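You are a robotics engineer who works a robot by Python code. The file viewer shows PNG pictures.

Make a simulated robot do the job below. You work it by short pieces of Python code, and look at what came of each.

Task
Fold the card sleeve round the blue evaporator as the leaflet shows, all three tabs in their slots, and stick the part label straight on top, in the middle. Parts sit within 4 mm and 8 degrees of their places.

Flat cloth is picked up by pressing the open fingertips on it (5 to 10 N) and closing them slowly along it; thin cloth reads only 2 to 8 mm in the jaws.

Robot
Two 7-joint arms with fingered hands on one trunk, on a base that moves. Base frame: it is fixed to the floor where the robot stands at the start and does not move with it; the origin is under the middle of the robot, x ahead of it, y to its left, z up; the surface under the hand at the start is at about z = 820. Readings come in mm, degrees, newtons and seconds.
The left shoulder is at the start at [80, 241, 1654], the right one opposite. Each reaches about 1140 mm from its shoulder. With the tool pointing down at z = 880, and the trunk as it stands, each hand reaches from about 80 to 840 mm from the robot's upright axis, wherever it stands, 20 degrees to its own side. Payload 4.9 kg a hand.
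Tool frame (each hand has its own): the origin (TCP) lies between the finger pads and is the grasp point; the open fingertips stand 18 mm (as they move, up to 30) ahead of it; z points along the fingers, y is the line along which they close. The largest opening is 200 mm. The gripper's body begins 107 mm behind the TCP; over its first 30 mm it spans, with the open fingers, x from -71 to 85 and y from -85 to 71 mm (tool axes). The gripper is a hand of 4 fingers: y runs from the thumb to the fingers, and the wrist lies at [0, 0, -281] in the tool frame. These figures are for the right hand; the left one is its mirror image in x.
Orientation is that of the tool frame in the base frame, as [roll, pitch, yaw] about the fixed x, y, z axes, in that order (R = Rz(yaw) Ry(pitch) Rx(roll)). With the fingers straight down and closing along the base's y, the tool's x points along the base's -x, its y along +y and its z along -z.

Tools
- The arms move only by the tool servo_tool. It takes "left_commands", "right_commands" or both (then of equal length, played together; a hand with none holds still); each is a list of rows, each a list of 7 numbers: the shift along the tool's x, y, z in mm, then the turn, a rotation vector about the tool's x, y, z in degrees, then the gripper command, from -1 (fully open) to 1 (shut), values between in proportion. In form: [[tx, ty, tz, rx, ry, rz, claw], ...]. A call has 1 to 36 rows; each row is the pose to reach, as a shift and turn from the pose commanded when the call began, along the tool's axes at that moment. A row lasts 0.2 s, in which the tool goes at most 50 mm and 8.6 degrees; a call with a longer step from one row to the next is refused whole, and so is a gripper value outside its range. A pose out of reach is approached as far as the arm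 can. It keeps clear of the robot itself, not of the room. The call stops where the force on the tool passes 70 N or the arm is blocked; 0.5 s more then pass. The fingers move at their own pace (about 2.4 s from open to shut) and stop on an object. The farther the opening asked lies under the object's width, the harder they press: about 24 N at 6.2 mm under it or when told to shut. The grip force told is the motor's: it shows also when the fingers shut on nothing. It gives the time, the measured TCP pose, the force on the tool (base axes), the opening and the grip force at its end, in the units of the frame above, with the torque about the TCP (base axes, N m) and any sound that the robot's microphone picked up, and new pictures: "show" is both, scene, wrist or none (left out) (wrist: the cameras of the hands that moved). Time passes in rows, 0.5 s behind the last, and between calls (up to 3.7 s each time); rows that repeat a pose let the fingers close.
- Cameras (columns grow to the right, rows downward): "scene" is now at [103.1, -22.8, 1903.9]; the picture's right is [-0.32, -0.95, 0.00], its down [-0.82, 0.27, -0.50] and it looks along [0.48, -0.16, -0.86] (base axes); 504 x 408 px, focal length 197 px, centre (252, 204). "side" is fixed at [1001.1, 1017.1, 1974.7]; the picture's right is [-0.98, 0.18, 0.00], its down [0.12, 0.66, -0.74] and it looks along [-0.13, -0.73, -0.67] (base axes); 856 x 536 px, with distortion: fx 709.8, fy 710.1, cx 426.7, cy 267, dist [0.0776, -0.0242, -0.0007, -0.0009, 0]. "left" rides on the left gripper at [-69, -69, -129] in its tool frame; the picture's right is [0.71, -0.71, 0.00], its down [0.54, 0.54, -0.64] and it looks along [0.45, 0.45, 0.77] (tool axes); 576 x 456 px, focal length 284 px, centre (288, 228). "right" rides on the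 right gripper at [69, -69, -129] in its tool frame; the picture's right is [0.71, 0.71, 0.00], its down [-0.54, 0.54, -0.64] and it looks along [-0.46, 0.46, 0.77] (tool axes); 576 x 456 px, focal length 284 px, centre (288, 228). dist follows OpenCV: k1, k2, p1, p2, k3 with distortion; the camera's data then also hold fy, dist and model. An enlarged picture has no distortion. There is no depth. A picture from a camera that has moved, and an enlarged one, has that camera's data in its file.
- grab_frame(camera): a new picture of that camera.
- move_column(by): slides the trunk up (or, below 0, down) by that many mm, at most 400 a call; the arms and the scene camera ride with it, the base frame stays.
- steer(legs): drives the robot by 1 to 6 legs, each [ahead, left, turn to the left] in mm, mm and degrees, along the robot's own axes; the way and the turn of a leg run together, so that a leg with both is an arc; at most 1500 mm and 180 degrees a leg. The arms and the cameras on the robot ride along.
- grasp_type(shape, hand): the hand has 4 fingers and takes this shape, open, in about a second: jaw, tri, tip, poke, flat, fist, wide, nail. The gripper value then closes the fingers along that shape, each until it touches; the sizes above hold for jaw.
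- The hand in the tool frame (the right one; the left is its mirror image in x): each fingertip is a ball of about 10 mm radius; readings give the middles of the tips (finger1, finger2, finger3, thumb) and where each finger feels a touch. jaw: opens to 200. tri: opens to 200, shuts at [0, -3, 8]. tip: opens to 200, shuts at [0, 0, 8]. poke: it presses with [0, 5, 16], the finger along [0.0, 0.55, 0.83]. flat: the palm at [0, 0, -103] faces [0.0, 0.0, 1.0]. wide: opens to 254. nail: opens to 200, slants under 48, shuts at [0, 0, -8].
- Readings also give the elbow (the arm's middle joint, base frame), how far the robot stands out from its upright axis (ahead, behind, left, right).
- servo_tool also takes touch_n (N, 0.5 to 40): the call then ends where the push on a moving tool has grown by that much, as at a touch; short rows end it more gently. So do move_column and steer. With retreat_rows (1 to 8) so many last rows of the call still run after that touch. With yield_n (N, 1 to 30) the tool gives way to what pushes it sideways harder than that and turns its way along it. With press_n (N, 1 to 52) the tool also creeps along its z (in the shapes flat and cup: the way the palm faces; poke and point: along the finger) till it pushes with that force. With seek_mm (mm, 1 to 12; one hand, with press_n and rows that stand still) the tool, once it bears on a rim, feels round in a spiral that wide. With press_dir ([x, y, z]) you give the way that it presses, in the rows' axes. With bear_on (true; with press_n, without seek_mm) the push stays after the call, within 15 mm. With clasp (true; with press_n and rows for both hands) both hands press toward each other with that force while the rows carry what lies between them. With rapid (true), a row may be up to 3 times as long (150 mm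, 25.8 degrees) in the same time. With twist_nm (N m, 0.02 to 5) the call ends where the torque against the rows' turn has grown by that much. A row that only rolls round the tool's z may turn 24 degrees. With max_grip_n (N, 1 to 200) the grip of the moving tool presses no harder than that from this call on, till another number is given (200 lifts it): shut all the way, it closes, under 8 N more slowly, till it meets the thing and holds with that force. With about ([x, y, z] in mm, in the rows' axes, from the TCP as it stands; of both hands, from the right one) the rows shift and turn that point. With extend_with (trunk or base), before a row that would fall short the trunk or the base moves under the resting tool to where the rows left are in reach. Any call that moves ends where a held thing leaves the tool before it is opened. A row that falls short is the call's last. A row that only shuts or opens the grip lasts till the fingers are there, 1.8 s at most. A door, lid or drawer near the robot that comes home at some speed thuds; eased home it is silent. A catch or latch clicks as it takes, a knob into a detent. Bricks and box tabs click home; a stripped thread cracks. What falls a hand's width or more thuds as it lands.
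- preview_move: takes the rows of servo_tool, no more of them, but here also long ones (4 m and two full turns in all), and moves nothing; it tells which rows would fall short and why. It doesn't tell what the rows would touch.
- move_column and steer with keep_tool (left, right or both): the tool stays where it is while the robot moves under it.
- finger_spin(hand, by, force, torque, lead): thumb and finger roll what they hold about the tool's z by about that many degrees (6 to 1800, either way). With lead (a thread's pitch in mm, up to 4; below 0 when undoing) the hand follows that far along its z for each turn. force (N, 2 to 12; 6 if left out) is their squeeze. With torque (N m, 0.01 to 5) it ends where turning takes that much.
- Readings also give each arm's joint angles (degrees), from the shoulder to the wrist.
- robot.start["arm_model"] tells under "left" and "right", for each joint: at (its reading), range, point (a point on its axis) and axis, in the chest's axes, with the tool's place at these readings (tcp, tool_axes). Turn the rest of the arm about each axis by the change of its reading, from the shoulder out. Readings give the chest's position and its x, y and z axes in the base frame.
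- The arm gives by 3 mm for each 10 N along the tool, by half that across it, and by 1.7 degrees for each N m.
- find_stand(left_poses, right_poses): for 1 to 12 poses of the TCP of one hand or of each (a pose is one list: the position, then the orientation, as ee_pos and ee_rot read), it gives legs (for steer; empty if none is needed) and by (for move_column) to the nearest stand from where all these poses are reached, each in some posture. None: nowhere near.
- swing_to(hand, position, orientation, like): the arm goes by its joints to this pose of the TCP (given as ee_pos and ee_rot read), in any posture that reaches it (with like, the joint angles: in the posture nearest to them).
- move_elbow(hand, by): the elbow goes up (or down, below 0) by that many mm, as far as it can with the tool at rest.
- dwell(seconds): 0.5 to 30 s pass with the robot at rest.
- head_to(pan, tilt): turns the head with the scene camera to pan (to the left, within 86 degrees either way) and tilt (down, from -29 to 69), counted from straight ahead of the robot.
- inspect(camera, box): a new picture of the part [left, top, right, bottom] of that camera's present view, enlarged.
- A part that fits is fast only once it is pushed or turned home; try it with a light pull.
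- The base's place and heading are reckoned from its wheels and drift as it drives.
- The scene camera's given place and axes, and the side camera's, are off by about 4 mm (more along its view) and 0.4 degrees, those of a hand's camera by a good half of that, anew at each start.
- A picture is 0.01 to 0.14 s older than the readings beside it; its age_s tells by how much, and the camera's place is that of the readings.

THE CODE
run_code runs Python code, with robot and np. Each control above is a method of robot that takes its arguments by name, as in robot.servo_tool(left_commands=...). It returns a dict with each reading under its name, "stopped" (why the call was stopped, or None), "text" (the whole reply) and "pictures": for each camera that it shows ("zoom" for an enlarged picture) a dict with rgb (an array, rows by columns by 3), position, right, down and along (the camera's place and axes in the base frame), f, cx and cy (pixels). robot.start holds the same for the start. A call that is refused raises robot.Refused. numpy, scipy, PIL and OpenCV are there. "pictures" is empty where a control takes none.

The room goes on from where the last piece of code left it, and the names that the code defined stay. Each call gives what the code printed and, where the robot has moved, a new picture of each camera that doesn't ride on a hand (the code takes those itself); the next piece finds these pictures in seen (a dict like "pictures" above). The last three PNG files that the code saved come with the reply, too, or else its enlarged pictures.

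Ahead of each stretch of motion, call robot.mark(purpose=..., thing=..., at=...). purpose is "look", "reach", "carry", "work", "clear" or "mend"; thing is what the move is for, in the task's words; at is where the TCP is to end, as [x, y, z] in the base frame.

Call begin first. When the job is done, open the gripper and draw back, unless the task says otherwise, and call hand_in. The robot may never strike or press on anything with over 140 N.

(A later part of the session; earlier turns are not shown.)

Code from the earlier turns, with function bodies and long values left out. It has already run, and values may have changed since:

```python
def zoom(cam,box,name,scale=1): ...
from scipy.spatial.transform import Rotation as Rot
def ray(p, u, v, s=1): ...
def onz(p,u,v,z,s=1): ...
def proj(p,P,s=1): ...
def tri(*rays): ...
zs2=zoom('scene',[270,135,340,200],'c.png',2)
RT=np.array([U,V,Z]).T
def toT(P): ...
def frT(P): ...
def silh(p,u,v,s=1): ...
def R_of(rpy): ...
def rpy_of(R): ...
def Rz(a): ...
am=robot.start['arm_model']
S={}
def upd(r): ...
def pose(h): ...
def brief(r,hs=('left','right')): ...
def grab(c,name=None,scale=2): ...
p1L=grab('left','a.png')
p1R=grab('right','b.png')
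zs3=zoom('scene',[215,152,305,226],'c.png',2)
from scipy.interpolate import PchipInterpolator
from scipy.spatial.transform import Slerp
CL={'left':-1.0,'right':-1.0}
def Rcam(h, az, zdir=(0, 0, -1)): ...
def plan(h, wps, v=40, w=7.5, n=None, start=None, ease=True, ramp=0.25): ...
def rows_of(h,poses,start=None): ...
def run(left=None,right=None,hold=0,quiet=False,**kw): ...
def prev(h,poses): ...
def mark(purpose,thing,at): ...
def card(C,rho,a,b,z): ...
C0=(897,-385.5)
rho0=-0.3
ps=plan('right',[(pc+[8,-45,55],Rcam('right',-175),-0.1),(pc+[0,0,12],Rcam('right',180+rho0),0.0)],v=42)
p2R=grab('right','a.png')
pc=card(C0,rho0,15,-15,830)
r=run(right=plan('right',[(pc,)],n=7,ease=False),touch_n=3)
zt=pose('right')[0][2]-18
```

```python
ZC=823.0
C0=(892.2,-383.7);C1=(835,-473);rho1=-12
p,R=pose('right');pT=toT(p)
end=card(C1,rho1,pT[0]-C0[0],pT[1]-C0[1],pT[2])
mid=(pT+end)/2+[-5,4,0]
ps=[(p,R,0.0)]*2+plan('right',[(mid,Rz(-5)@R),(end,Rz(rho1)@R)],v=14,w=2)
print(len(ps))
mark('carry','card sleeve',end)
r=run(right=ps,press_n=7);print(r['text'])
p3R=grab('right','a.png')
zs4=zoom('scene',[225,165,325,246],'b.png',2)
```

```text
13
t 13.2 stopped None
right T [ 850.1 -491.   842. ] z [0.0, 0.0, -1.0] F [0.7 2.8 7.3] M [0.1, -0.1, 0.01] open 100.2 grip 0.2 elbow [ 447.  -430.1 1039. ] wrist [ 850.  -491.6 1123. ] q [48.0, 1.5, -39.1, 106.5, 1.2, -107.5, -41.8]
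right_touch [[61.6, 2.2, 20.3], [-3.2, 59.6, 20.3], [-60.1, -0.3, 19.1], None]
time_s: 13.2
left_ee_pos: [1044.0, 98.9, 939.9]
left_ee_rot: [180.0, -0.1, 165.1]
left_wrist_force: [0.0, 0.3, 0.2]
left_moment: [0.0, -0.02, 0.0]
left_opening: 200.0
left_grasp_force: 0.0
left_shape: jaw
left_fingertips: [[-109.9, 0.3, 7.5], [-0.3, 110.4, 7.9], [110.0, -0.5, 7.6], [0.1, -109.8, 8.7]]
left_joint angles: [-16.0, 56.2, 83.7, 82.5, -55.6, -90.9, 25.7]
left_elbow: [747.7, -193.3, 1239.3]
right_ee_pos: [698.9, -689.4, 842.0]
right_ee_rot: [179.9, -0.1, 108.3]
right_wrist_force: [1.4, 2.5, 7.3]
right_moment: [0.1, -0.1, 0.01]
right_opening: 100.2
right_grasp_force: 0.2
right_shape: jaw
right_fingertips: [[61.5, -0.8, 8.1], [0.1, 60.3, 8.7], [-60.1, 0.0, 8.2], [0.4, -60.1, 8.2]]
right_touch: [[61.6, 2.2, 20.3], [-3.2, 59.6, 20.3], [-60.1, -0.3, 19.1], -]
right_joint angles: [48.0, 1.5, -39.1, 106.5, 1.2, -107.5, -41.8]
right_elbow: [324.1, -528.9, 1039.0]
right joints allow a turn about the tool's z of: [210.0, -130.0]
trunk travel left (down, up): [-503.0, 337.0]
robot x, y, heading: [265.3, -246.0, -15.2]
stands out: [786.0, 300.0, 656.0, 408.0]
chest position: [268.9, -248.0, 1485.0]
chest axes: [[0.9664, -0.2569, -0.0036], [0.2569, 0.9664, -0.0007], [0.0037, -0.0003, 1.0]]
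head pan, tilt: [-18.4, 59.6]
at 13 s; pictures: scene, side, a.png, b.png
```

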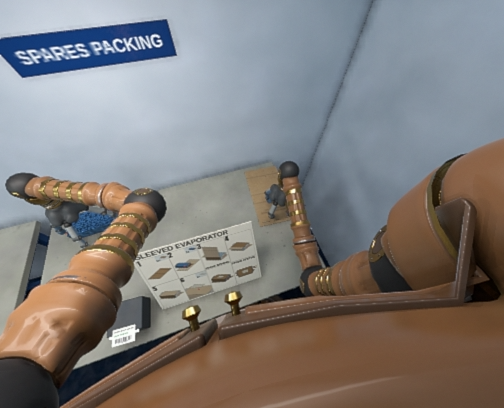

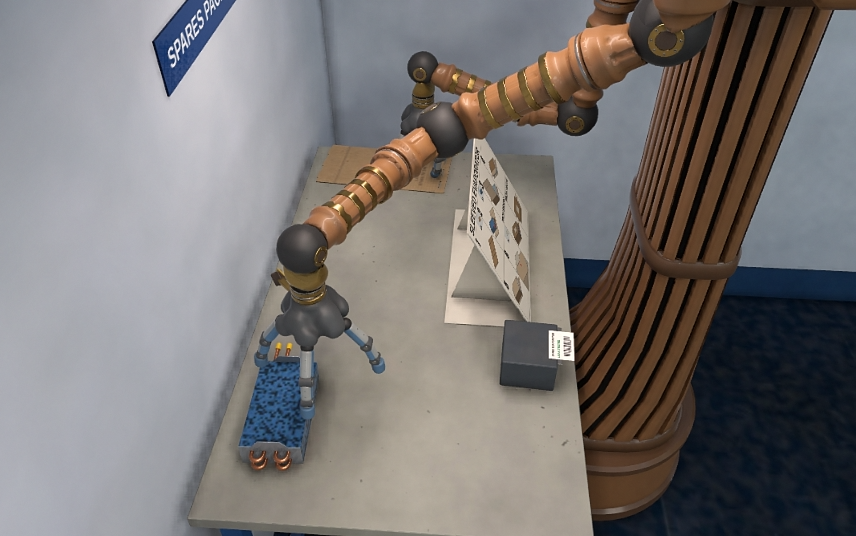

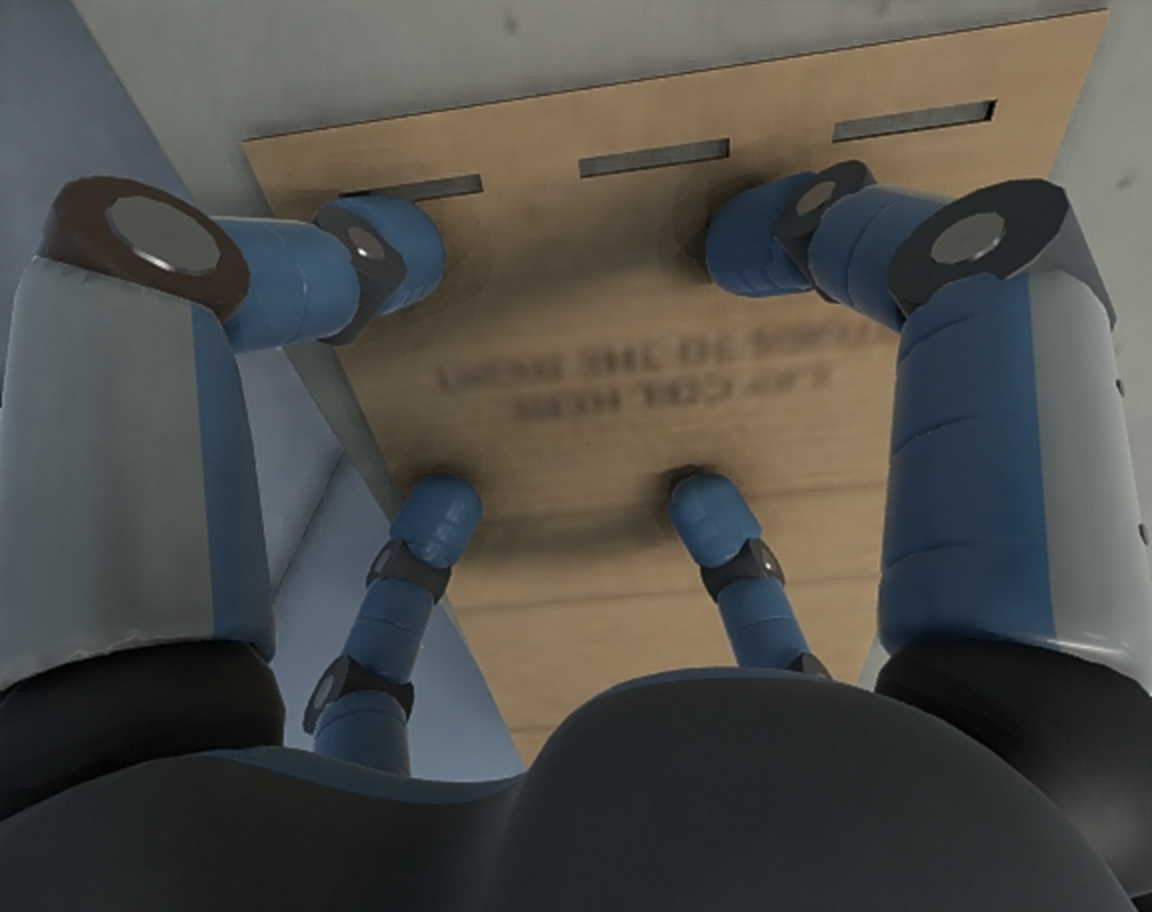

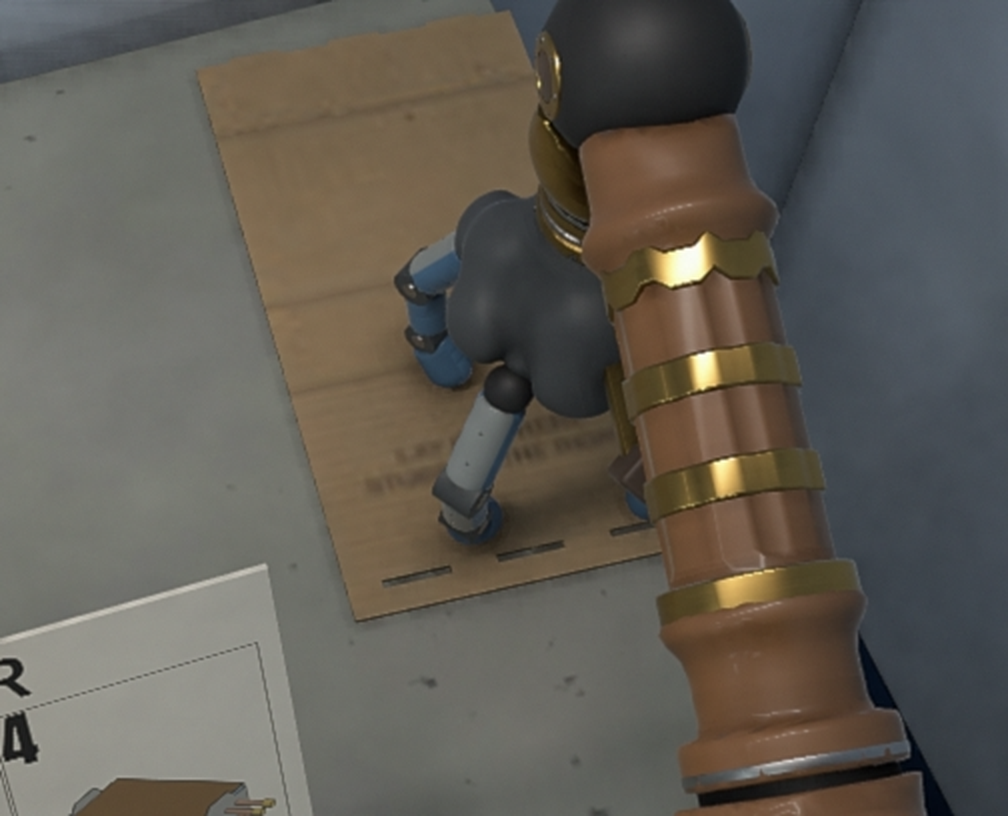

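```python
nr=toT(onz(p3R,243,141,ZC,2));nl=toT(onz(p3R,1109,10,ZC,2))
print(nr,nl,np.linalg.norm(nr-nl),np.degrees(np.arctan2(-(nl-nr)[0],(nl-nr)[1])))
print('right edge',[toT(onz(p3R,u,v,ZC,2)) for u,v in[(392,480),(453,609),(526,765)]])
print('table edge',[toT(onz(p3R,u,v,820,2)) for u,v in[(71,0),(188,195),(285,350),(385,515)]])
print('head',[toT(onz(zs4,u,v,ZC,2)) for u,v in[(197,72),(510,11),(356,621),(293,392)]])
```

```text
[ 766.1 -552.7  823. ] [ 781.9 -363.9  823. ] 189.4241003906404 -4.789205529882604
right edge [array([ 873. , -562.9,  823. ]), array([ 950.5, -568.4,  823. ]), array([1116.7, -580.6,  823. ])]
table edge [array([ 735.4, -574.2,  820. ]), array([ 774.2, -574.8,  820. ]), array([ 819.2, -574.3,  820. ]), array([ 891.7, -574.8,  820. ])]
head [array([1142.3, -393. ,  823. ]), array([1127., -585.,  823.]), array([ 783.3, -362.4,  823. ]), array([ 918.4, -375.6,  823. ])]
at 13 s; pictures: none, as the robot has not moved
```

```python
p,R=pose('right');pT=toT(p)
end=pT+[-2,-29,0]
ps=[(p,R,0.0)]+plan('right',[(end,Rz(-4)@R)],v=8,w=2)
mark('carry','card sleeve',end)
r=run(right=ps,press_n=9)
p3R=grab('right','a.png')
zs4=zoom('scene',[225,165,325,246],'b.png',2)
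```

```text
t 14.9 stopped None
right T [ 847.8 -520.9  841.9] z [0.0, 0.0, -1.0] F [0.1 3.7 9.1] M [0.0, 0.01, 0.04] open 99.2 grip 0.1 elbow [ 448.  -435.6 1040.1] wrist [ 847.4 -521.2 1122.9] q [49.4, 1.9, -37.0, 106.1, 1.5, -107.2, -41.1]
right_touch [[59.1, -1.7, 18.8], None, [-59.4, -3.0, 19.2], None]
at 15 s; pictures: scene, side, a.png, b.png
```

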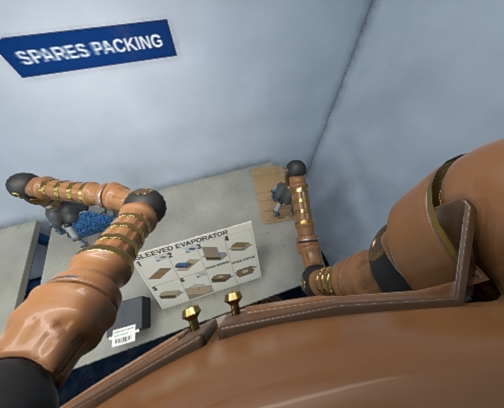

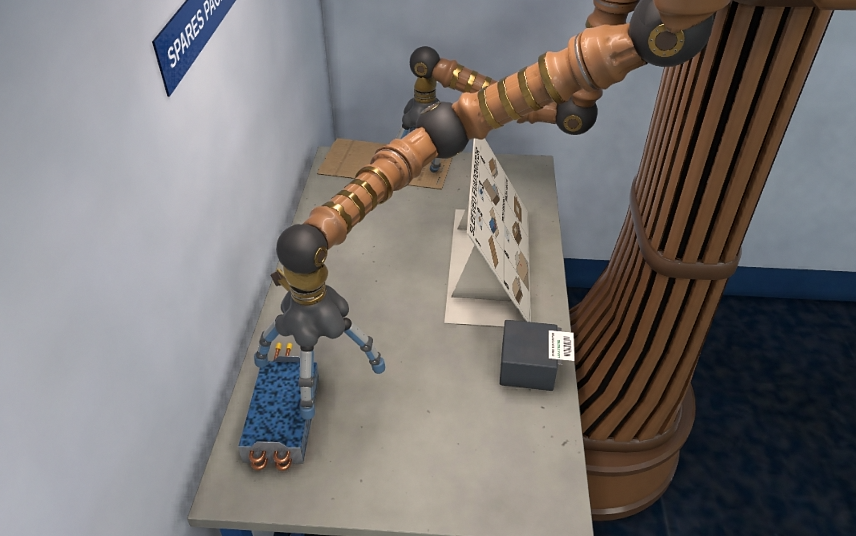

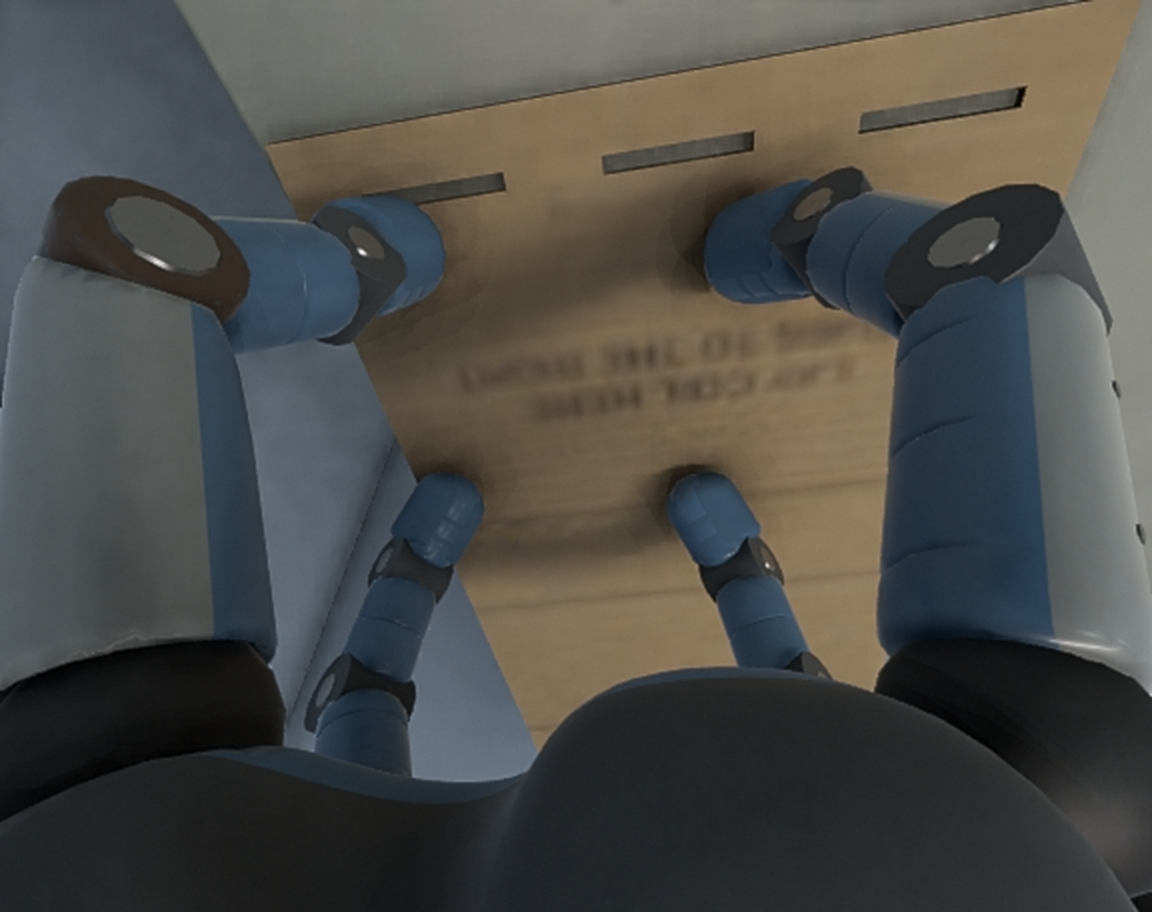

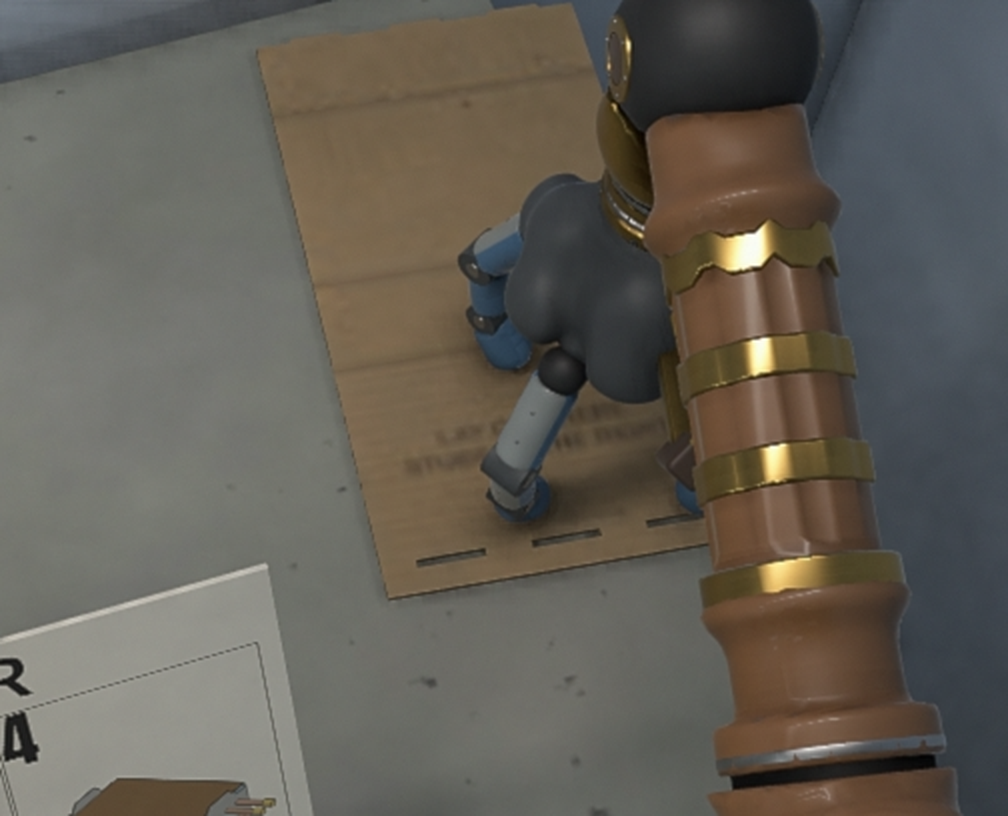

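```python
nr=toT(onz(p3R,267,146,ZC,2));n2=toT(onz(p3R,1090,0.5,ZC,2));fr=toT(onz(p3R,537,750,ZC,2))
rho=np.degrees(np.arctan2(-(n2-nr)[0],(n2-nr)[1]));print(nr,n2,fr,rho,np.degrees(np.arctan2((fr-nr)[1],(fr-nr)[0])))
print('head',[toT(onz(zs4,u,v,ZC,2)) for u,v in[(257,48),(573,4),(389,599),(333,372)]])
Cc=card(nr,rho,66.2,95,ZC);print('centre',Cc,'edge at s=150',card(Cc,rho,216,-95,ZC))
def cdir(a,b,z): return card((0,0),rho,a,b,z)
p,R=pose('right');pT=toT(p)
Rw=Rcam('right',180+rho,cdir(0.18,0.55,-0.81))
pw=card(Cc,rho,212,-128,860)
ps=plan('right',[(pT+[0,0,22],R,0.0),((pT+pw)/2+[0,0,35],Rcam('right',180+rho-4,cdir(0.09,0.28,-0.95)),0.5),(pw,Rw,0.95)],v=36,w=6)
print(len(ps));prev('right',ps)
mark('clear','card sleeve',pw)
r=run(right=ps,hold=1);print(S['right_fingertips'],S['stands out'])
p4R=grab('right','a.png')
zs5=zoom('scene',[235,155,335,236],'b.png',2)
```

```text
[ 762.8 -571.9  823. ] [ 786.9 -393.   823. ] [1093.  -616.9  823. ] -7.673826191671017 -7.7692897141714665
head [array([1148.3, -432.1,  823. ]), array([1120., -623.,  823.]), array([ 789.2, -382.1,  823. ]), array([ 923.3, -399.9,  823. ])]
centre [ 841.1 -486.5  823. ] edge at s=150 [1042.5 -609.5  823. ]
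10
every row is in reach
right fingertips at the last pose, as now bent (base frame): [[818.0, -828.0, 868.0], [891.0, -867.0, 880.0], [864.0, -931.0, 834.0], [791.0, -892.0, 821.0]]
t 18.2 stopped None
right T [1033.2 -641.5  857.4] z [0.25, 0.52, -0.82] F [ 0.2  1.1 -0.3] M [-0.01, 0.0, -0.01] open 4.6 grip 0.1 elbow [ 594.9 -595.6 1123.9] wrist [ 962.2 -787.3 1086.9] q [45.8, 31.3, -22.2, 61.6, 46.6, -91.1, -59.9]
[[12.7, -0.1, 7.9], [0.0, 13.2, 9.3], [-13.2, 0.2, 7.4], [-0.2, -12.5, 8.5]] [786.0, 300.0, 655.0, 678.0]
at 18 s; pictures: scene, side, a.png, b.png
```

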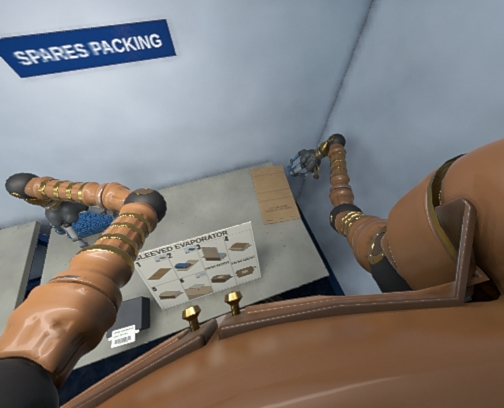

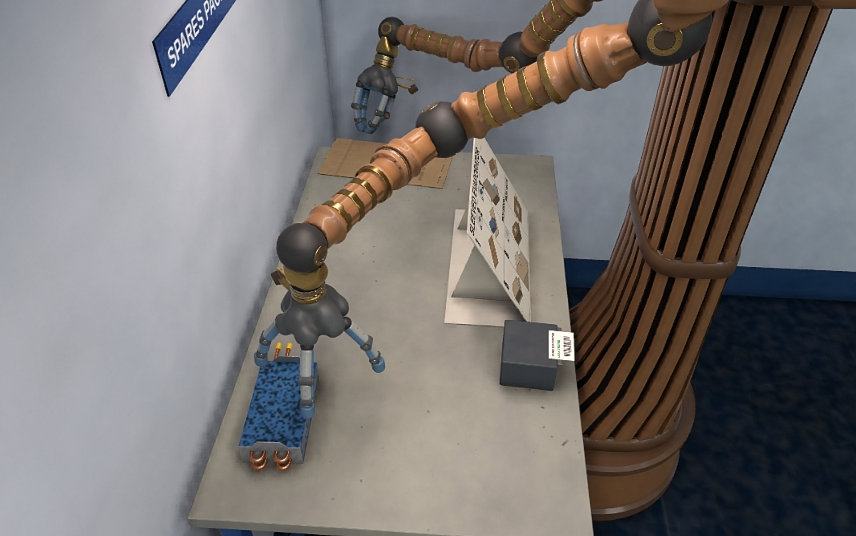

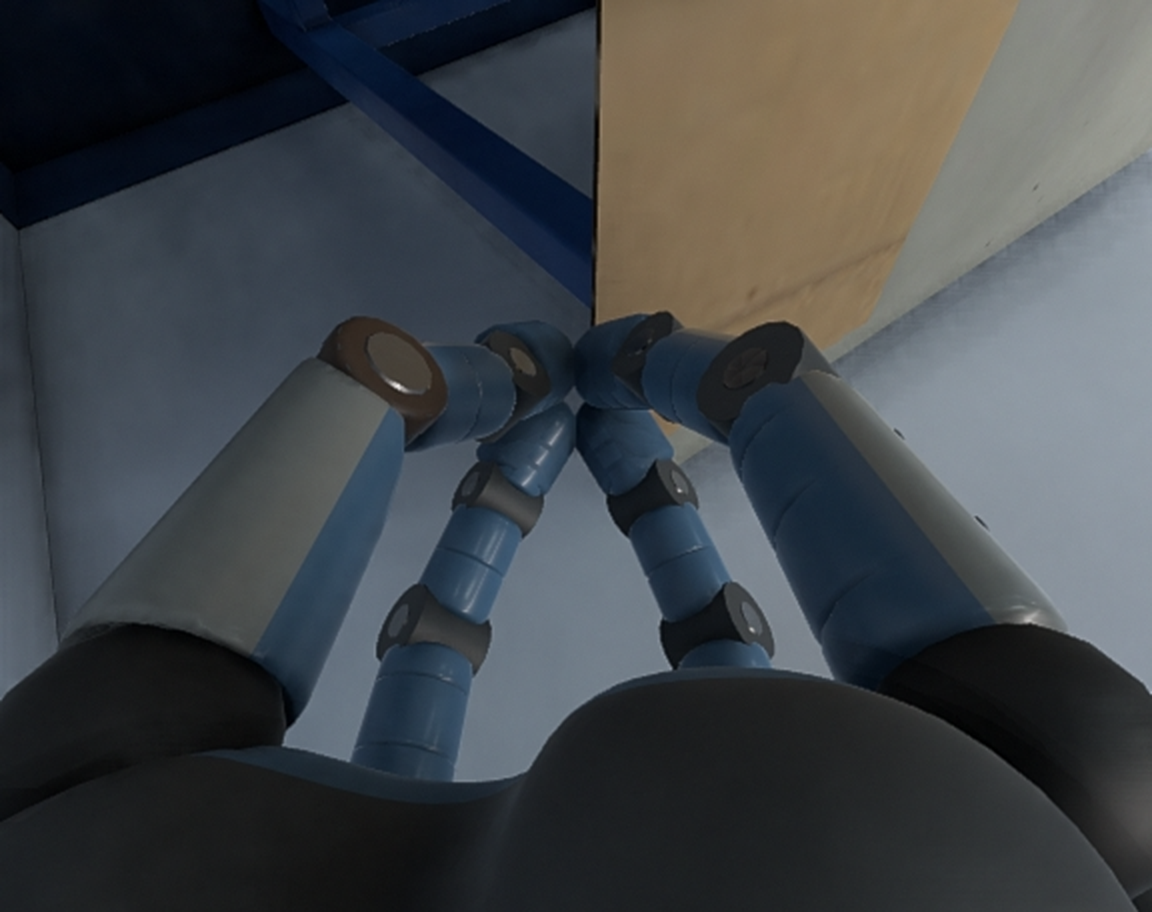

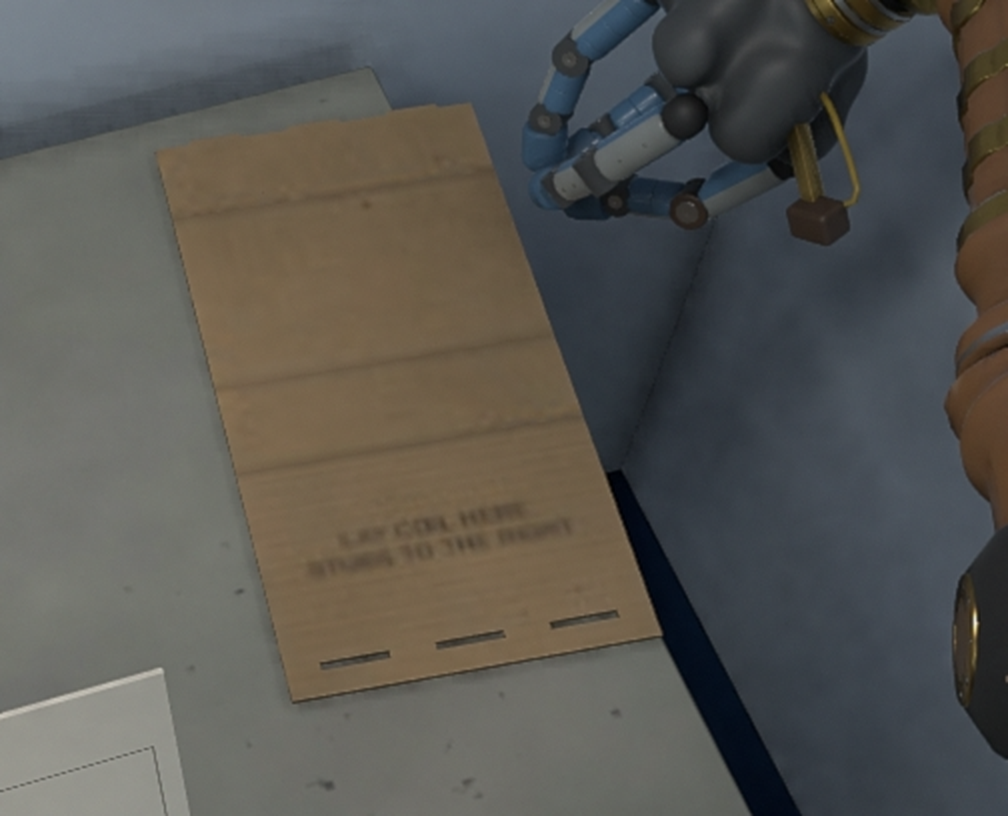

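```python
E0=np.array([1060.6,402.9]);rhoE=2.0
Rg=Rcam('left',180+rhoE)
ps=plan('left',[([1035,392,936],Rcam('left',-150),-1),([E0[0],E0[1],912],Rg,-1)],v=30,w=8.2,ramp=0.15)
print(len(ps));prev('left',ps)
mark('reach','blue evaporator',[E0[0],E0[1],856])
r=run(left=ps)
p2L=grab('left','a.png')
```

```text
20
every row is in reach
left fingertips at the last pose, as now bent (base frame): [[1034.0, 64.0, 903.0], [1186.0, 30.0, 904.0], [1219.0, 182.0, 903.0], [1068.0, 216.0, 903.0]]
t 23.4 stopped None
left T [1060.9  402.2  911.1] z [0.0, -0.0, -1.0] F [-0.9  0.3  0.4] M [0.04, -0.01, -0.01] open 200.0 grip 0.1 elbow [ 754.7  113.5 1216.6] wrist [1060.8  402.9 1192.1] q [2.6, 50.1, 56.4, 58.3, -39.5, -91.4, -90.4]
at 23 s; pictures: scene, side, a.png
```

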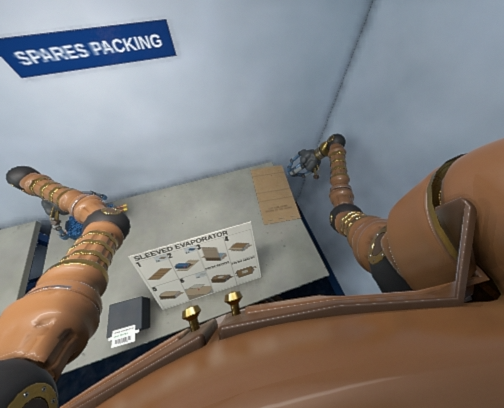

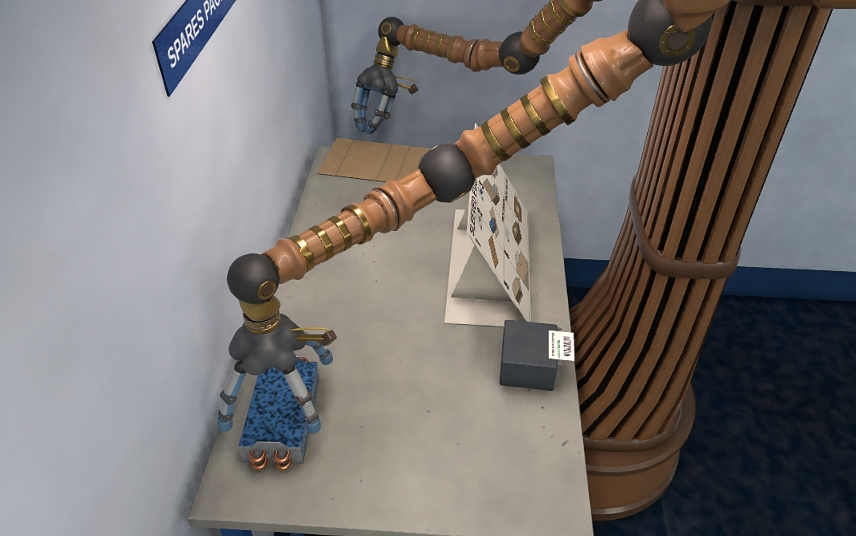

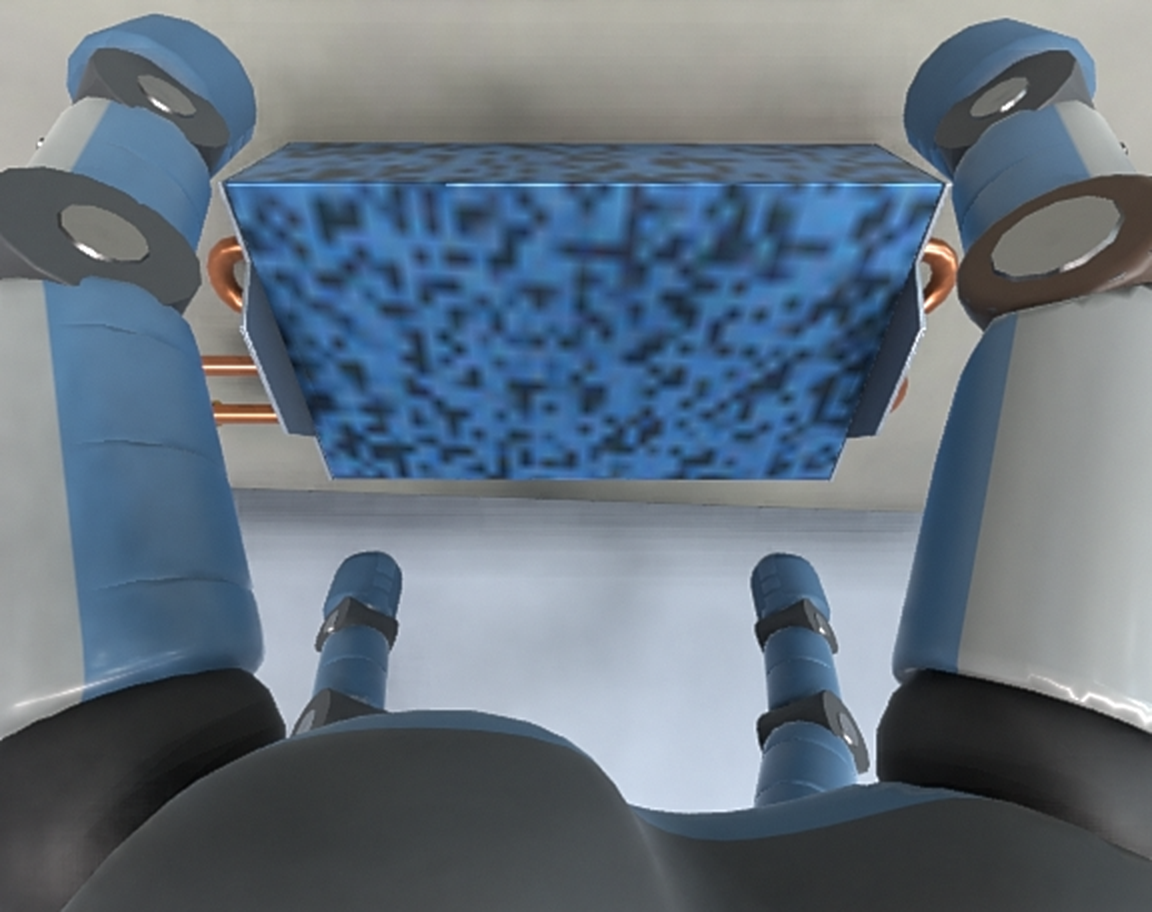

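```python
for z in (868,870,872):
    q=np.array([toT(onz(p2L,u,v,z,2)) for u,v in[(221,182),(950,184),(831,480),(331,479)]]);print(z,q,q.mean(0),np.linalg.norm(q[0]-q[1]),np.linalg.norm(q[1]-q[2]),np.linalg.norm(q[2]-q[3]))
print([toT(onz(p2L,u,v,820,2)) for u,v in[(287,142),(880,144)]])
print('table far edge',[toT(onz(p2L,u,v,820,2)) for u,v in[(240,488),(915,512)]])
```

```text
868 [[1009.7  300.2  868. ]
 [1002.5  506.8  868. ]
 [1115.7  509.8  868. ]
 [1123.5  303.9  868. ]] [1062.9  405.2  868. ] 206.76204196596316 113.23017911030442 206.0868330886237
870 [[1009.2  301.3  870. ]
 [1002.1  505.6  870. ]
 [1114.   508.5  870. ]
 [1121.6  305.   870. ]] [1061.7  405.1  870. ] 204.3731102274772 111.92191592012183 203.70570272364827
872 [[1008.6  302.5  872. ]
 [1001.6  504.3  872. ]
 [1112.2  507.3  872. ]
 [1119.8  306.1  872. ]] [1060.5  405.   872. ] 201.9841784889912 110.61365272993903 201.32457235867284
[array([1008.9,  300.1,  820. ]), array([1001.8,  506.2,  820. ])]
table far edge [array([1176.7,  226.7,  820. ]), array([1179.9,  594.1,  820. ])]
at 23 s; pictures: none, as the robot has not moved
```

```python
E0=np.array([1061.2,405.0])
ps=plan('left',[([E0[0],E0[1],855],Rg,-1)],v=18)
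ps+= [(ps[-1][0],ps[-1][1],1.0)]
r=run(left=ps,max_grip_n=18);print(S['left_fingertips'])
p3L=grab('left','a.png')
```

```text
t 26.9 stopped None
left T [1059.1  406.2  855.3] z [0.0, -0.0, -1.0] F [ 0.7 -0.2  0.9] M [0.03, -0.02, 0.0] open 162.6 grip 17.4 elbow [ 745.5  136.3 1211.7] wrist [1058.8  406.5 1136.3] q [6.0, 49.2, 55.6, 49.7, -38.6, -84.5, -87.9]
left_touch [[-80.9, 2.9, 8.7], [-2.6, 83.5, 8.7], [82.8, -3.7, 9.1], [5.6, -83.9, 7.5]]
[[-86.5, -2.4, 8.0], [1.8, 88.9, 9.8], [89.8, 2.3, 8.2], [0.3, -88.6, 9.4]]
at 27 s; pictures: scene, side, a.png
```

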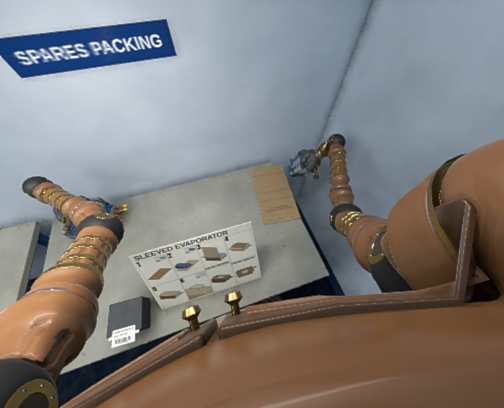

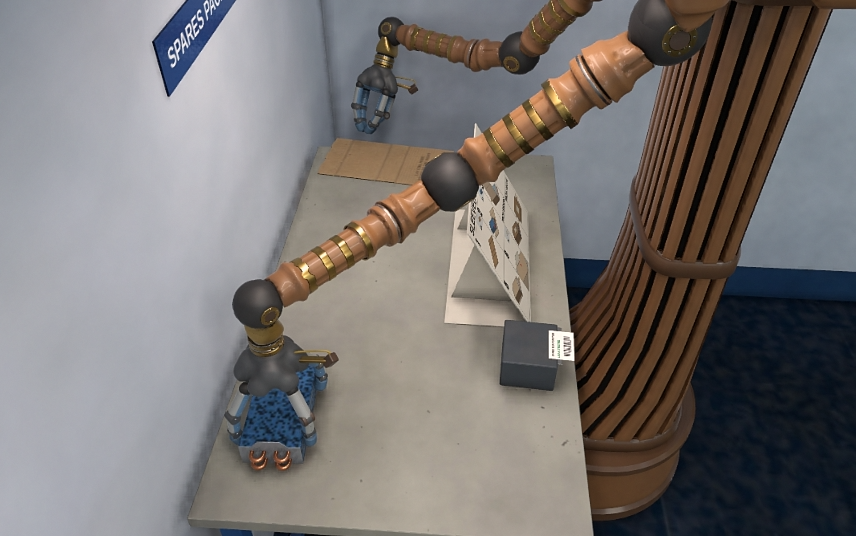

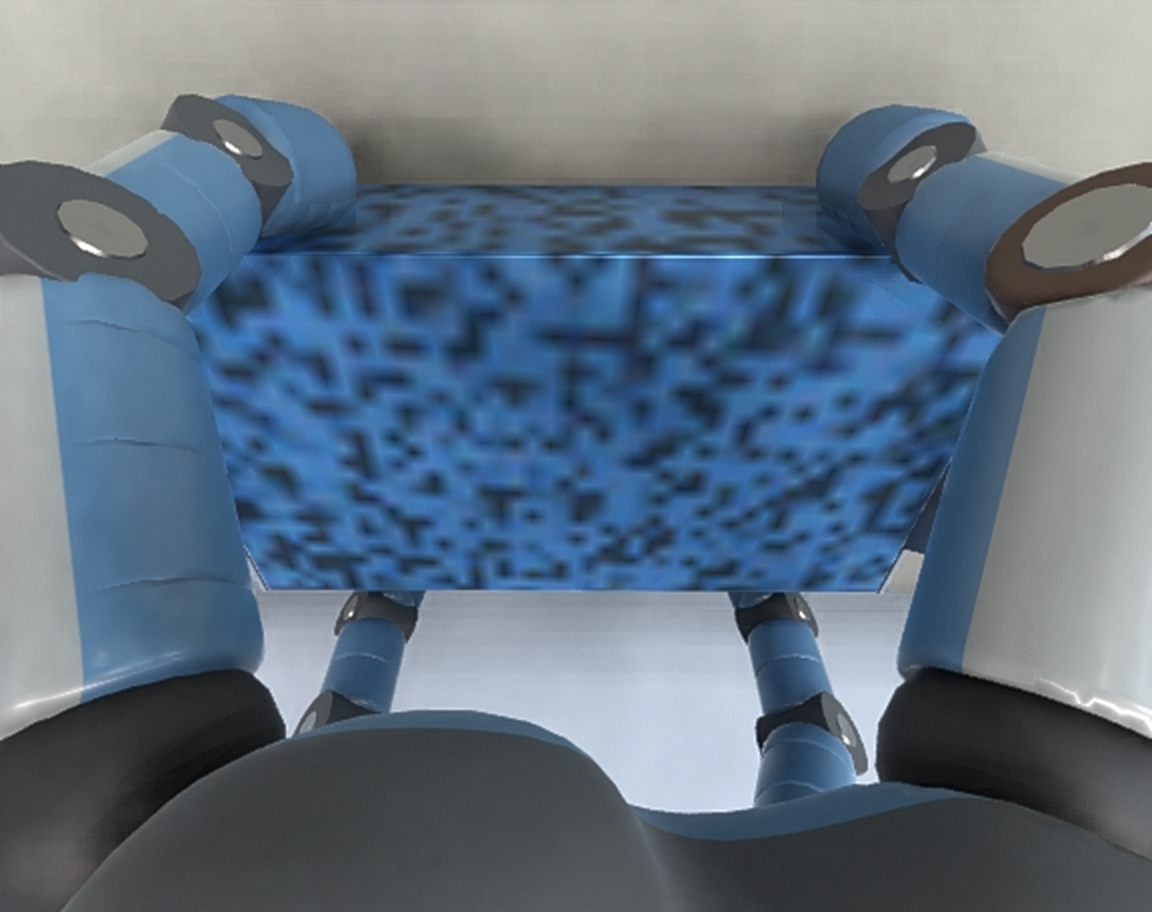

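```python
def chest(): return np.array(S['chest position'],float),np.array(S['chest axes'],float).T
def fk(h,q):
    m=am[h];c,A=chest()
    R=np.eye(3);t=np.zeros(3);pts=[];axs=[]
    for i in range(7):
        p=R@np.array(m['point'][i])+t;a=R@np.array(m['axis'][i]);a/=np.linalg.norm(a)
        pts.append(A@p+c);axs.append(A@a)
        Q=Rot.from_rotvec(a*np.radians(q[i]-m['at'][i])).as_matrix()
        R=Q@R;t=Q@(t-p)+p
    Rt=Rot.from_matrix(A@R@np.array(m['tool_axes']).T).as_matrix()
    return A@(R@np.array(m['tcp'])+t)+c,Rt,np.array(pts),np.array(axs)
def simik(h,q,poses,W=None):
    q=np.array(q,float);out=[];W=np.ones(7) if W is None else W
    for P,Rd,*_ in poses:
        for it in range(12):
            p,R,pts,axs=fk(h,q)
            J=np.vstack([np.cross(axs,p-pts).T/1000,axs.T])
            e=np.r_[(P-p)/1000,Rot.from_matrix(Rd@R.T).as_rotvec()]*(0.4 if it<8 else 1)
            q+=np.degrees(W*(J.T@np.linalg.solve((J*W)@J.T+1e-4*np.eye(6),e)))
        out.append(q.copy())
    return out
for h in('left','right'):
    p,R,pts,_=fk(h,S[h+'_joint angles']);print(h,p-pose(h)[0],np.degrees(Rot.from_matrix(R.T@pose(h)[1]).magnitude()),pts[3]-S[h+'_elbow'])
def test(h,q0,q1):
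    a=fk(h,q0);b=fk(h,q1);sl=Slerp([0,1],Rot.from_matrix([a[1],b[1]]))
    q=simik(h,q0,[(a[0]+(b[0]-a[0])*x,sl([x]).as_matrix()[0]) for x in np.linspace(0,1,15)])[-1]
    print(q,q1,toT(fk(h,q)[2][3]),toT(b[2][3]))
test('right',[58.2,31.5,-48.9,89.6,24.7,-109.5,-95.0],[38.5,11.7,-46.8,100.5,8.7,-108.1,-34.4])
test('right',[38.7,10.8,-46.6,98.8,7.9,-105.8,-35.2],[48.0,1.5,-39.1,106.5,1.2,-107.5,-41.8])
test('right',[49.4,1.9,-37.0,106.1,1.5,-107.2,-41.1],[45.8,31.3,-22.2,61.6,46.6,-91.1,-59.9])
test('left',[-16.0,56.2,83.7,82.5,-55.6,-90.9,25.7],[2.6,50.1,56.4,58.3,-39.5,-91.4,-90.4])
LF=np.array([[710+(572-710)*a,v,1083+(820-1083)*a] for a in np.linspace(0,1,15) for v in np.linspace(-292,137,44)])
def leafclear(h,q):
    p,R,pts,_=fk(h,q);s,e,w,t=toT(pts[1]),toT(pts[3]),toT(pts[5]),toT(p)
    o=[]
    for a,b in((s,e),(e,w),(w,t)):
        k=np.clip((LF-a)@(b-a)/((b-a)@(b-a)),0,1);o.append(np.linalg.norm(LF-a-np.outer(k,b-a),axis=1).min())
    return np.array(o),e
print('leaflet corner now',toT(tri(ray(zs5,162,669,2),ray(zs2,447,567,2),ray(p0_right,738,385,2))[0]),toT(onz(zs5,162,669,1083,2)))
Ep=card(Cc,rho,8,0,858)
Rp=Rcam('left',180+rho)
ps=plan('left',[([1060,400,900],Rg,1),([1070,250,1000],Rg,1),([1075,-50,1020],Rcam('left',178),1),([950,-380,990],Rcam('left',175),1),(Ep+[0,0,35],Rp,1),(Ep,Rp,1)],v=42)
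for P,q in zip(ps,simik('left',S['left_joint angles'],ps)):
    print(toT(P[0]),*leafclear('left',q),q)
```

```text
left [-4.3  1.3  2.9] 0.20026805070756104 [ 1.7  1.4 -0.8]
right [-4.5  0.8  3.8] 0.28609486307896215 [-1.4  1.3  0.3]
[  40.9   12.3  -49.8  100.5    9.6 -108.   -33.6] [38.5, 11.7, -46.8, 100.5, 8.7, -108.1, -34.4] [ 507.6 -469.  1054.4] [ 506.9 -463.8 1053.6]
[  49.1    1.5  -40.2  106.5    1.2 -107.5  -41.8] [48.0, 1.5, -39.1, 106.5, 1.2, -107.5, -41.8] [ 444.2 -428.7 1039.5] [ 444.3 -428.5 1039.5]
[ 47.   31.6 -24.4  61.6  47.8 -90.6 -59.4] [45.8, 31.3, -22.2, 61.6, 46.6, -91.1, -59.9] [ 588.8 -597.1 1124.5] [ 590.7 -593.2 1123.6]
[  2.5  50.3  56.9  58.3 -39.9 -91.3 -90.6] [2.6, 50.1, 56.4, 58.3, -39.5, -91.4, -90.4] [ 755.  117. 1217.] [ 754.3  117.7 1216.1]
leaflet corner now [ 708. -290. 1083.] [ 710.3 -290.8 1083. ]
[1059.1  406.2  857.6] [137.3 137.3 440.8] [ 749.   141.3 1214.5] [  6.5  49.8  55.3  48.2 -39.  -83.8 -87.2]
[1059.2  405.9  864.5] [137.6 137.6 440.6] [ 749.7  138.4 1214.7] [  6.   49.8  55.3  49.4 -39.  -84.8 -87.5]
[1059.3  404.7  875.9] [138.2 138.2 440.1] [ 750.9  133.5 1215. ] [  5.2  49.8  55.3  51.4 -39.  -86.3 -88. ]
[1059.7  402.   891.8] [139.3 139.3 438.8] [ 752.5  126.6 1215.6] [  4.1  49.9  55.3  54.  -39.  -88.5 -88.5]
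[1060.5  395.5  911.2] [140.4 140.4 435.5] [ 754.5  116.5 1216.2] [  2.5  50.   55.3  57.3 -39.1 -91.1 -89. ]
[1061.8  380.9  931.6] [140. 140. 428.] [ 755.5  101.1 1215.3] [ -0.   49.9  55.4  61.2 -39.1 -94.  -89. ]
[1063.4  358.8  951.5] [138.2 138.2 417.3] [ 755.3   81.7 1213.5] [ -3.1  49.6  55.5  65.4 -39.2 -97.  -88.6]
[1065.3  330.2  970.4] [135.5 135.5 404.5] [ 753.7   59.4 1211.2] [  -6.7   49.2   55.5   69.6  -39.4 -100.   -87.6]
[1067.5  295.2  987.2] [132. 132. 391.] [ 750.2   34.7 1208.7] [ -10.8   48.8   55.6   73.4  -39.6 -102.6  -86.1]
[1069.7  255.9  999. ] [127.5 127.5 378.9] [ 744.5    9.3 1205.7] [ -15.1   48.4   55.8   76.5  -39.7 -104.7  -83.9]
[1071.9  215.2 1004.5] [122.2 122.2 370.2] [ 736.6  -14.6 1202.2] [ -19.2   47.8   55.9   78.7  -39.7 -106.   -81.6]
[1074.2  174.3 1008.9] [118.7 118.7 366.1] [ 728.5  -36.8 1200.1] [ -23.1   47.4   55.9   80.2  -39.6 -106.9  -79.2]
[1076.4  133.4 1012.5] [116.9 116.9 366.4] [ 720.3  -57.7 1199.3] [ -26.8   47.3   55.9   81.1  -39.7 -107.5  -76.6]
[1078.1   92.3 1015.4] [116.7 116.7 368.1] [ 712.1  -77.4 1199.5] [ -30.4   47.3   55.8   81.4  -39.8 -107.9  -73.8]
[1079.    51.2 1017.6] [117.8 117.8 369. ] [ 703.7  -96.1 1200.6] [ -33.7   47.5   55.7   81.4  -39.9 -108.   -70.9]
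[1078.6   10.1 1019.1] [120.3 120.3 368.7] [ 695.  -113.9 1202.3] [ -37.    47.8   55.5   81.1  -40.  -108.   -67.9]
[1076.7  -31.  1019.9] [123.7 123.7 366.7] [ 685.7 -131.  1204.3] [ -40.1   48.1   55.4   80.5  -40.1 -107.8  -64.9]
[1072.2  -71.9 1019.9] [127.9 127.8 362.2] [ 675.4 -147.4 1206.1] [ -43.2   48.4   55.3   79.9  -40.1 -107.6  -61.8]
[1064.6 -112.4 1018.9] [132.6 131.4 354.6] [ 663.4 -163.2 1207.1] [ -46.4   48.5   55.2   79.3  -40.2 -107.3  -58.6]
[1054.4 -152.2 1017.2] [138.4 134.9 344.4] [ 650.3 -178.2 1207.8] [ -49.6   48.6   55.2   78.8  -40.2 -106.9  -55.3]
[1042.1 -191.4 1014.8] [145.4 138.1 332.1] [ 636.5 -192.2 1208.4] [ -52.8   48.7   55.2   78.2  -40.1 -106.5  -52.1]
[1027.8 -229.9 1011.7] [153.7 141.3 317.8] [ 622.2 -205.3 1209.1] [ -56.    48.9   55.2   77.4  -40.1 -106.   -48.8]
[1011.9 -267.7 1007.9] [163.2 144.3 301.9] [ 607.7 -217.3 1210. ] [ -59.    49.    55.3   76.5  -40.1 -105.3  -45.5]
[ 994.2 -304.6 1003.3] [173.4 146.9 284.5] [ 593.  -228.4 1211. ] [ -62.    49.2   55.3   75.3  -40.  -104.5  -42.2]
[ 974.8 -340.5  997.8] [184.4 149.1 269.2] [ 578.2 -238.5 1212. ] [ -64.8   49.3   55.3   74.   -39.9 -103.6  -38.9]
[ 953.4 -375.   991.1] [196.  150.3 257.1] [ 563.1 -247.5 1212.7] [ -67.6   49.4   55.3   72.6  -39.8 -102.6  -35.6]
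[ 929.1 -406.5  980.8] [207.7 149.5 247.2] [ 546.5 -254.2 1211.1] [ -70.5   49.2   55.5   71.4  -39.5 -101.4  -32.5]
[ 904.7 -433.1  966.4] [218.5 148.  240.5] [ 530.6 -258.2 1207.7] [-73.2  48.7  55.8  70.1 -39.1 -99.9 -29.6]
[ 883.5 -454.7  950.2] [227.2 146.7 237.8] [ 518.  -260.2 1204.4] [-75.3  48.1  56.   68.4 -38.6 -98.1 -27. ]
[ 866.2 -471.5  932.7] [233.2 144.9 237.9] [ 509.1 -260.8 1201.4] [-76.8  47.7  56.3  66.5 -38.2 -96.2 -24.9]
[ 854.1 -483.   914. ] [235.9 141.1 239.2] [ 504.3 -259.9 1198.5] [-77.5  47.2  56.5  64.2 -37.8 -94.  -23.2]
[ 849.1 -487.6  894.8] [234.3 134.  239.9] [ 504.6 -257.3 1195.7] [-77.4  46.7  56.6  61.9 -37.5 -91.7 -22.4]
[ 849.  -487.6  878.7] [230.7 126.  239.9] [ 507.6 -254.5 1193.6] [-76.8  46.4  56.7  59.8 -37.3 -89.8 -21.8]
[ 849.  -487.6  867.2] [227.9 120.5 239.9] [ 510.1 -252.5 1192.5] [-76.3  46.2  56.8  58.2 -37.2 -88.4 -21.4]
[ 849.  -487.6  860.3] [226.1 117.2 239.9] [ 511.8 -251.4 1191.8] [-76.   46.1  56.8  57.3 -37.1 -87.5 -21.1]
[ 849.  -487.6  858. ] [225.5 116.1 239.9] [ 512.4 -251.  1191.7] [-75.9  46.1  56.8  56.9 -37.1 -87.2 -21.1]
at 27 s; pictures: none, as the robot has not moved
```

```python
mark('carry','blue evaporator',Ep)
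r=run(left=plan('left',[([1060,403,895],Rg,1)],v=16));print(S['left_fingertips'])
p4L=grab('left','a.png')
```

```text
t 28.2 stopped None
left T [1061.1  402.   894.4] z [0.0, -0.0, -1.0] F [-0.6  0.3 -4.7] M [0.01, 0.0, -0.01] open 154.6 grip 18.0 elbow [ 750.1  121.9 1214.5] wrist [1061.1  402.7 1175.4] q [3.2, 49.8, 56.5, 56.2, -39.4, -89.5, -89.8]
left_touch [[-79.2, 1.2, 9.2], [-1.6, 81.0, 9.4], [81.4, -1.0, 8.9], [4.3, -83.7, 5.8]]
[[-83.0, -4.0, 8.8], [4.3, 86.6, 9.0], [85.9, 4.0, 8.7], [0.0, -88.2, 8.7]]
at 28 s; pictures: scene, side, a.png
```

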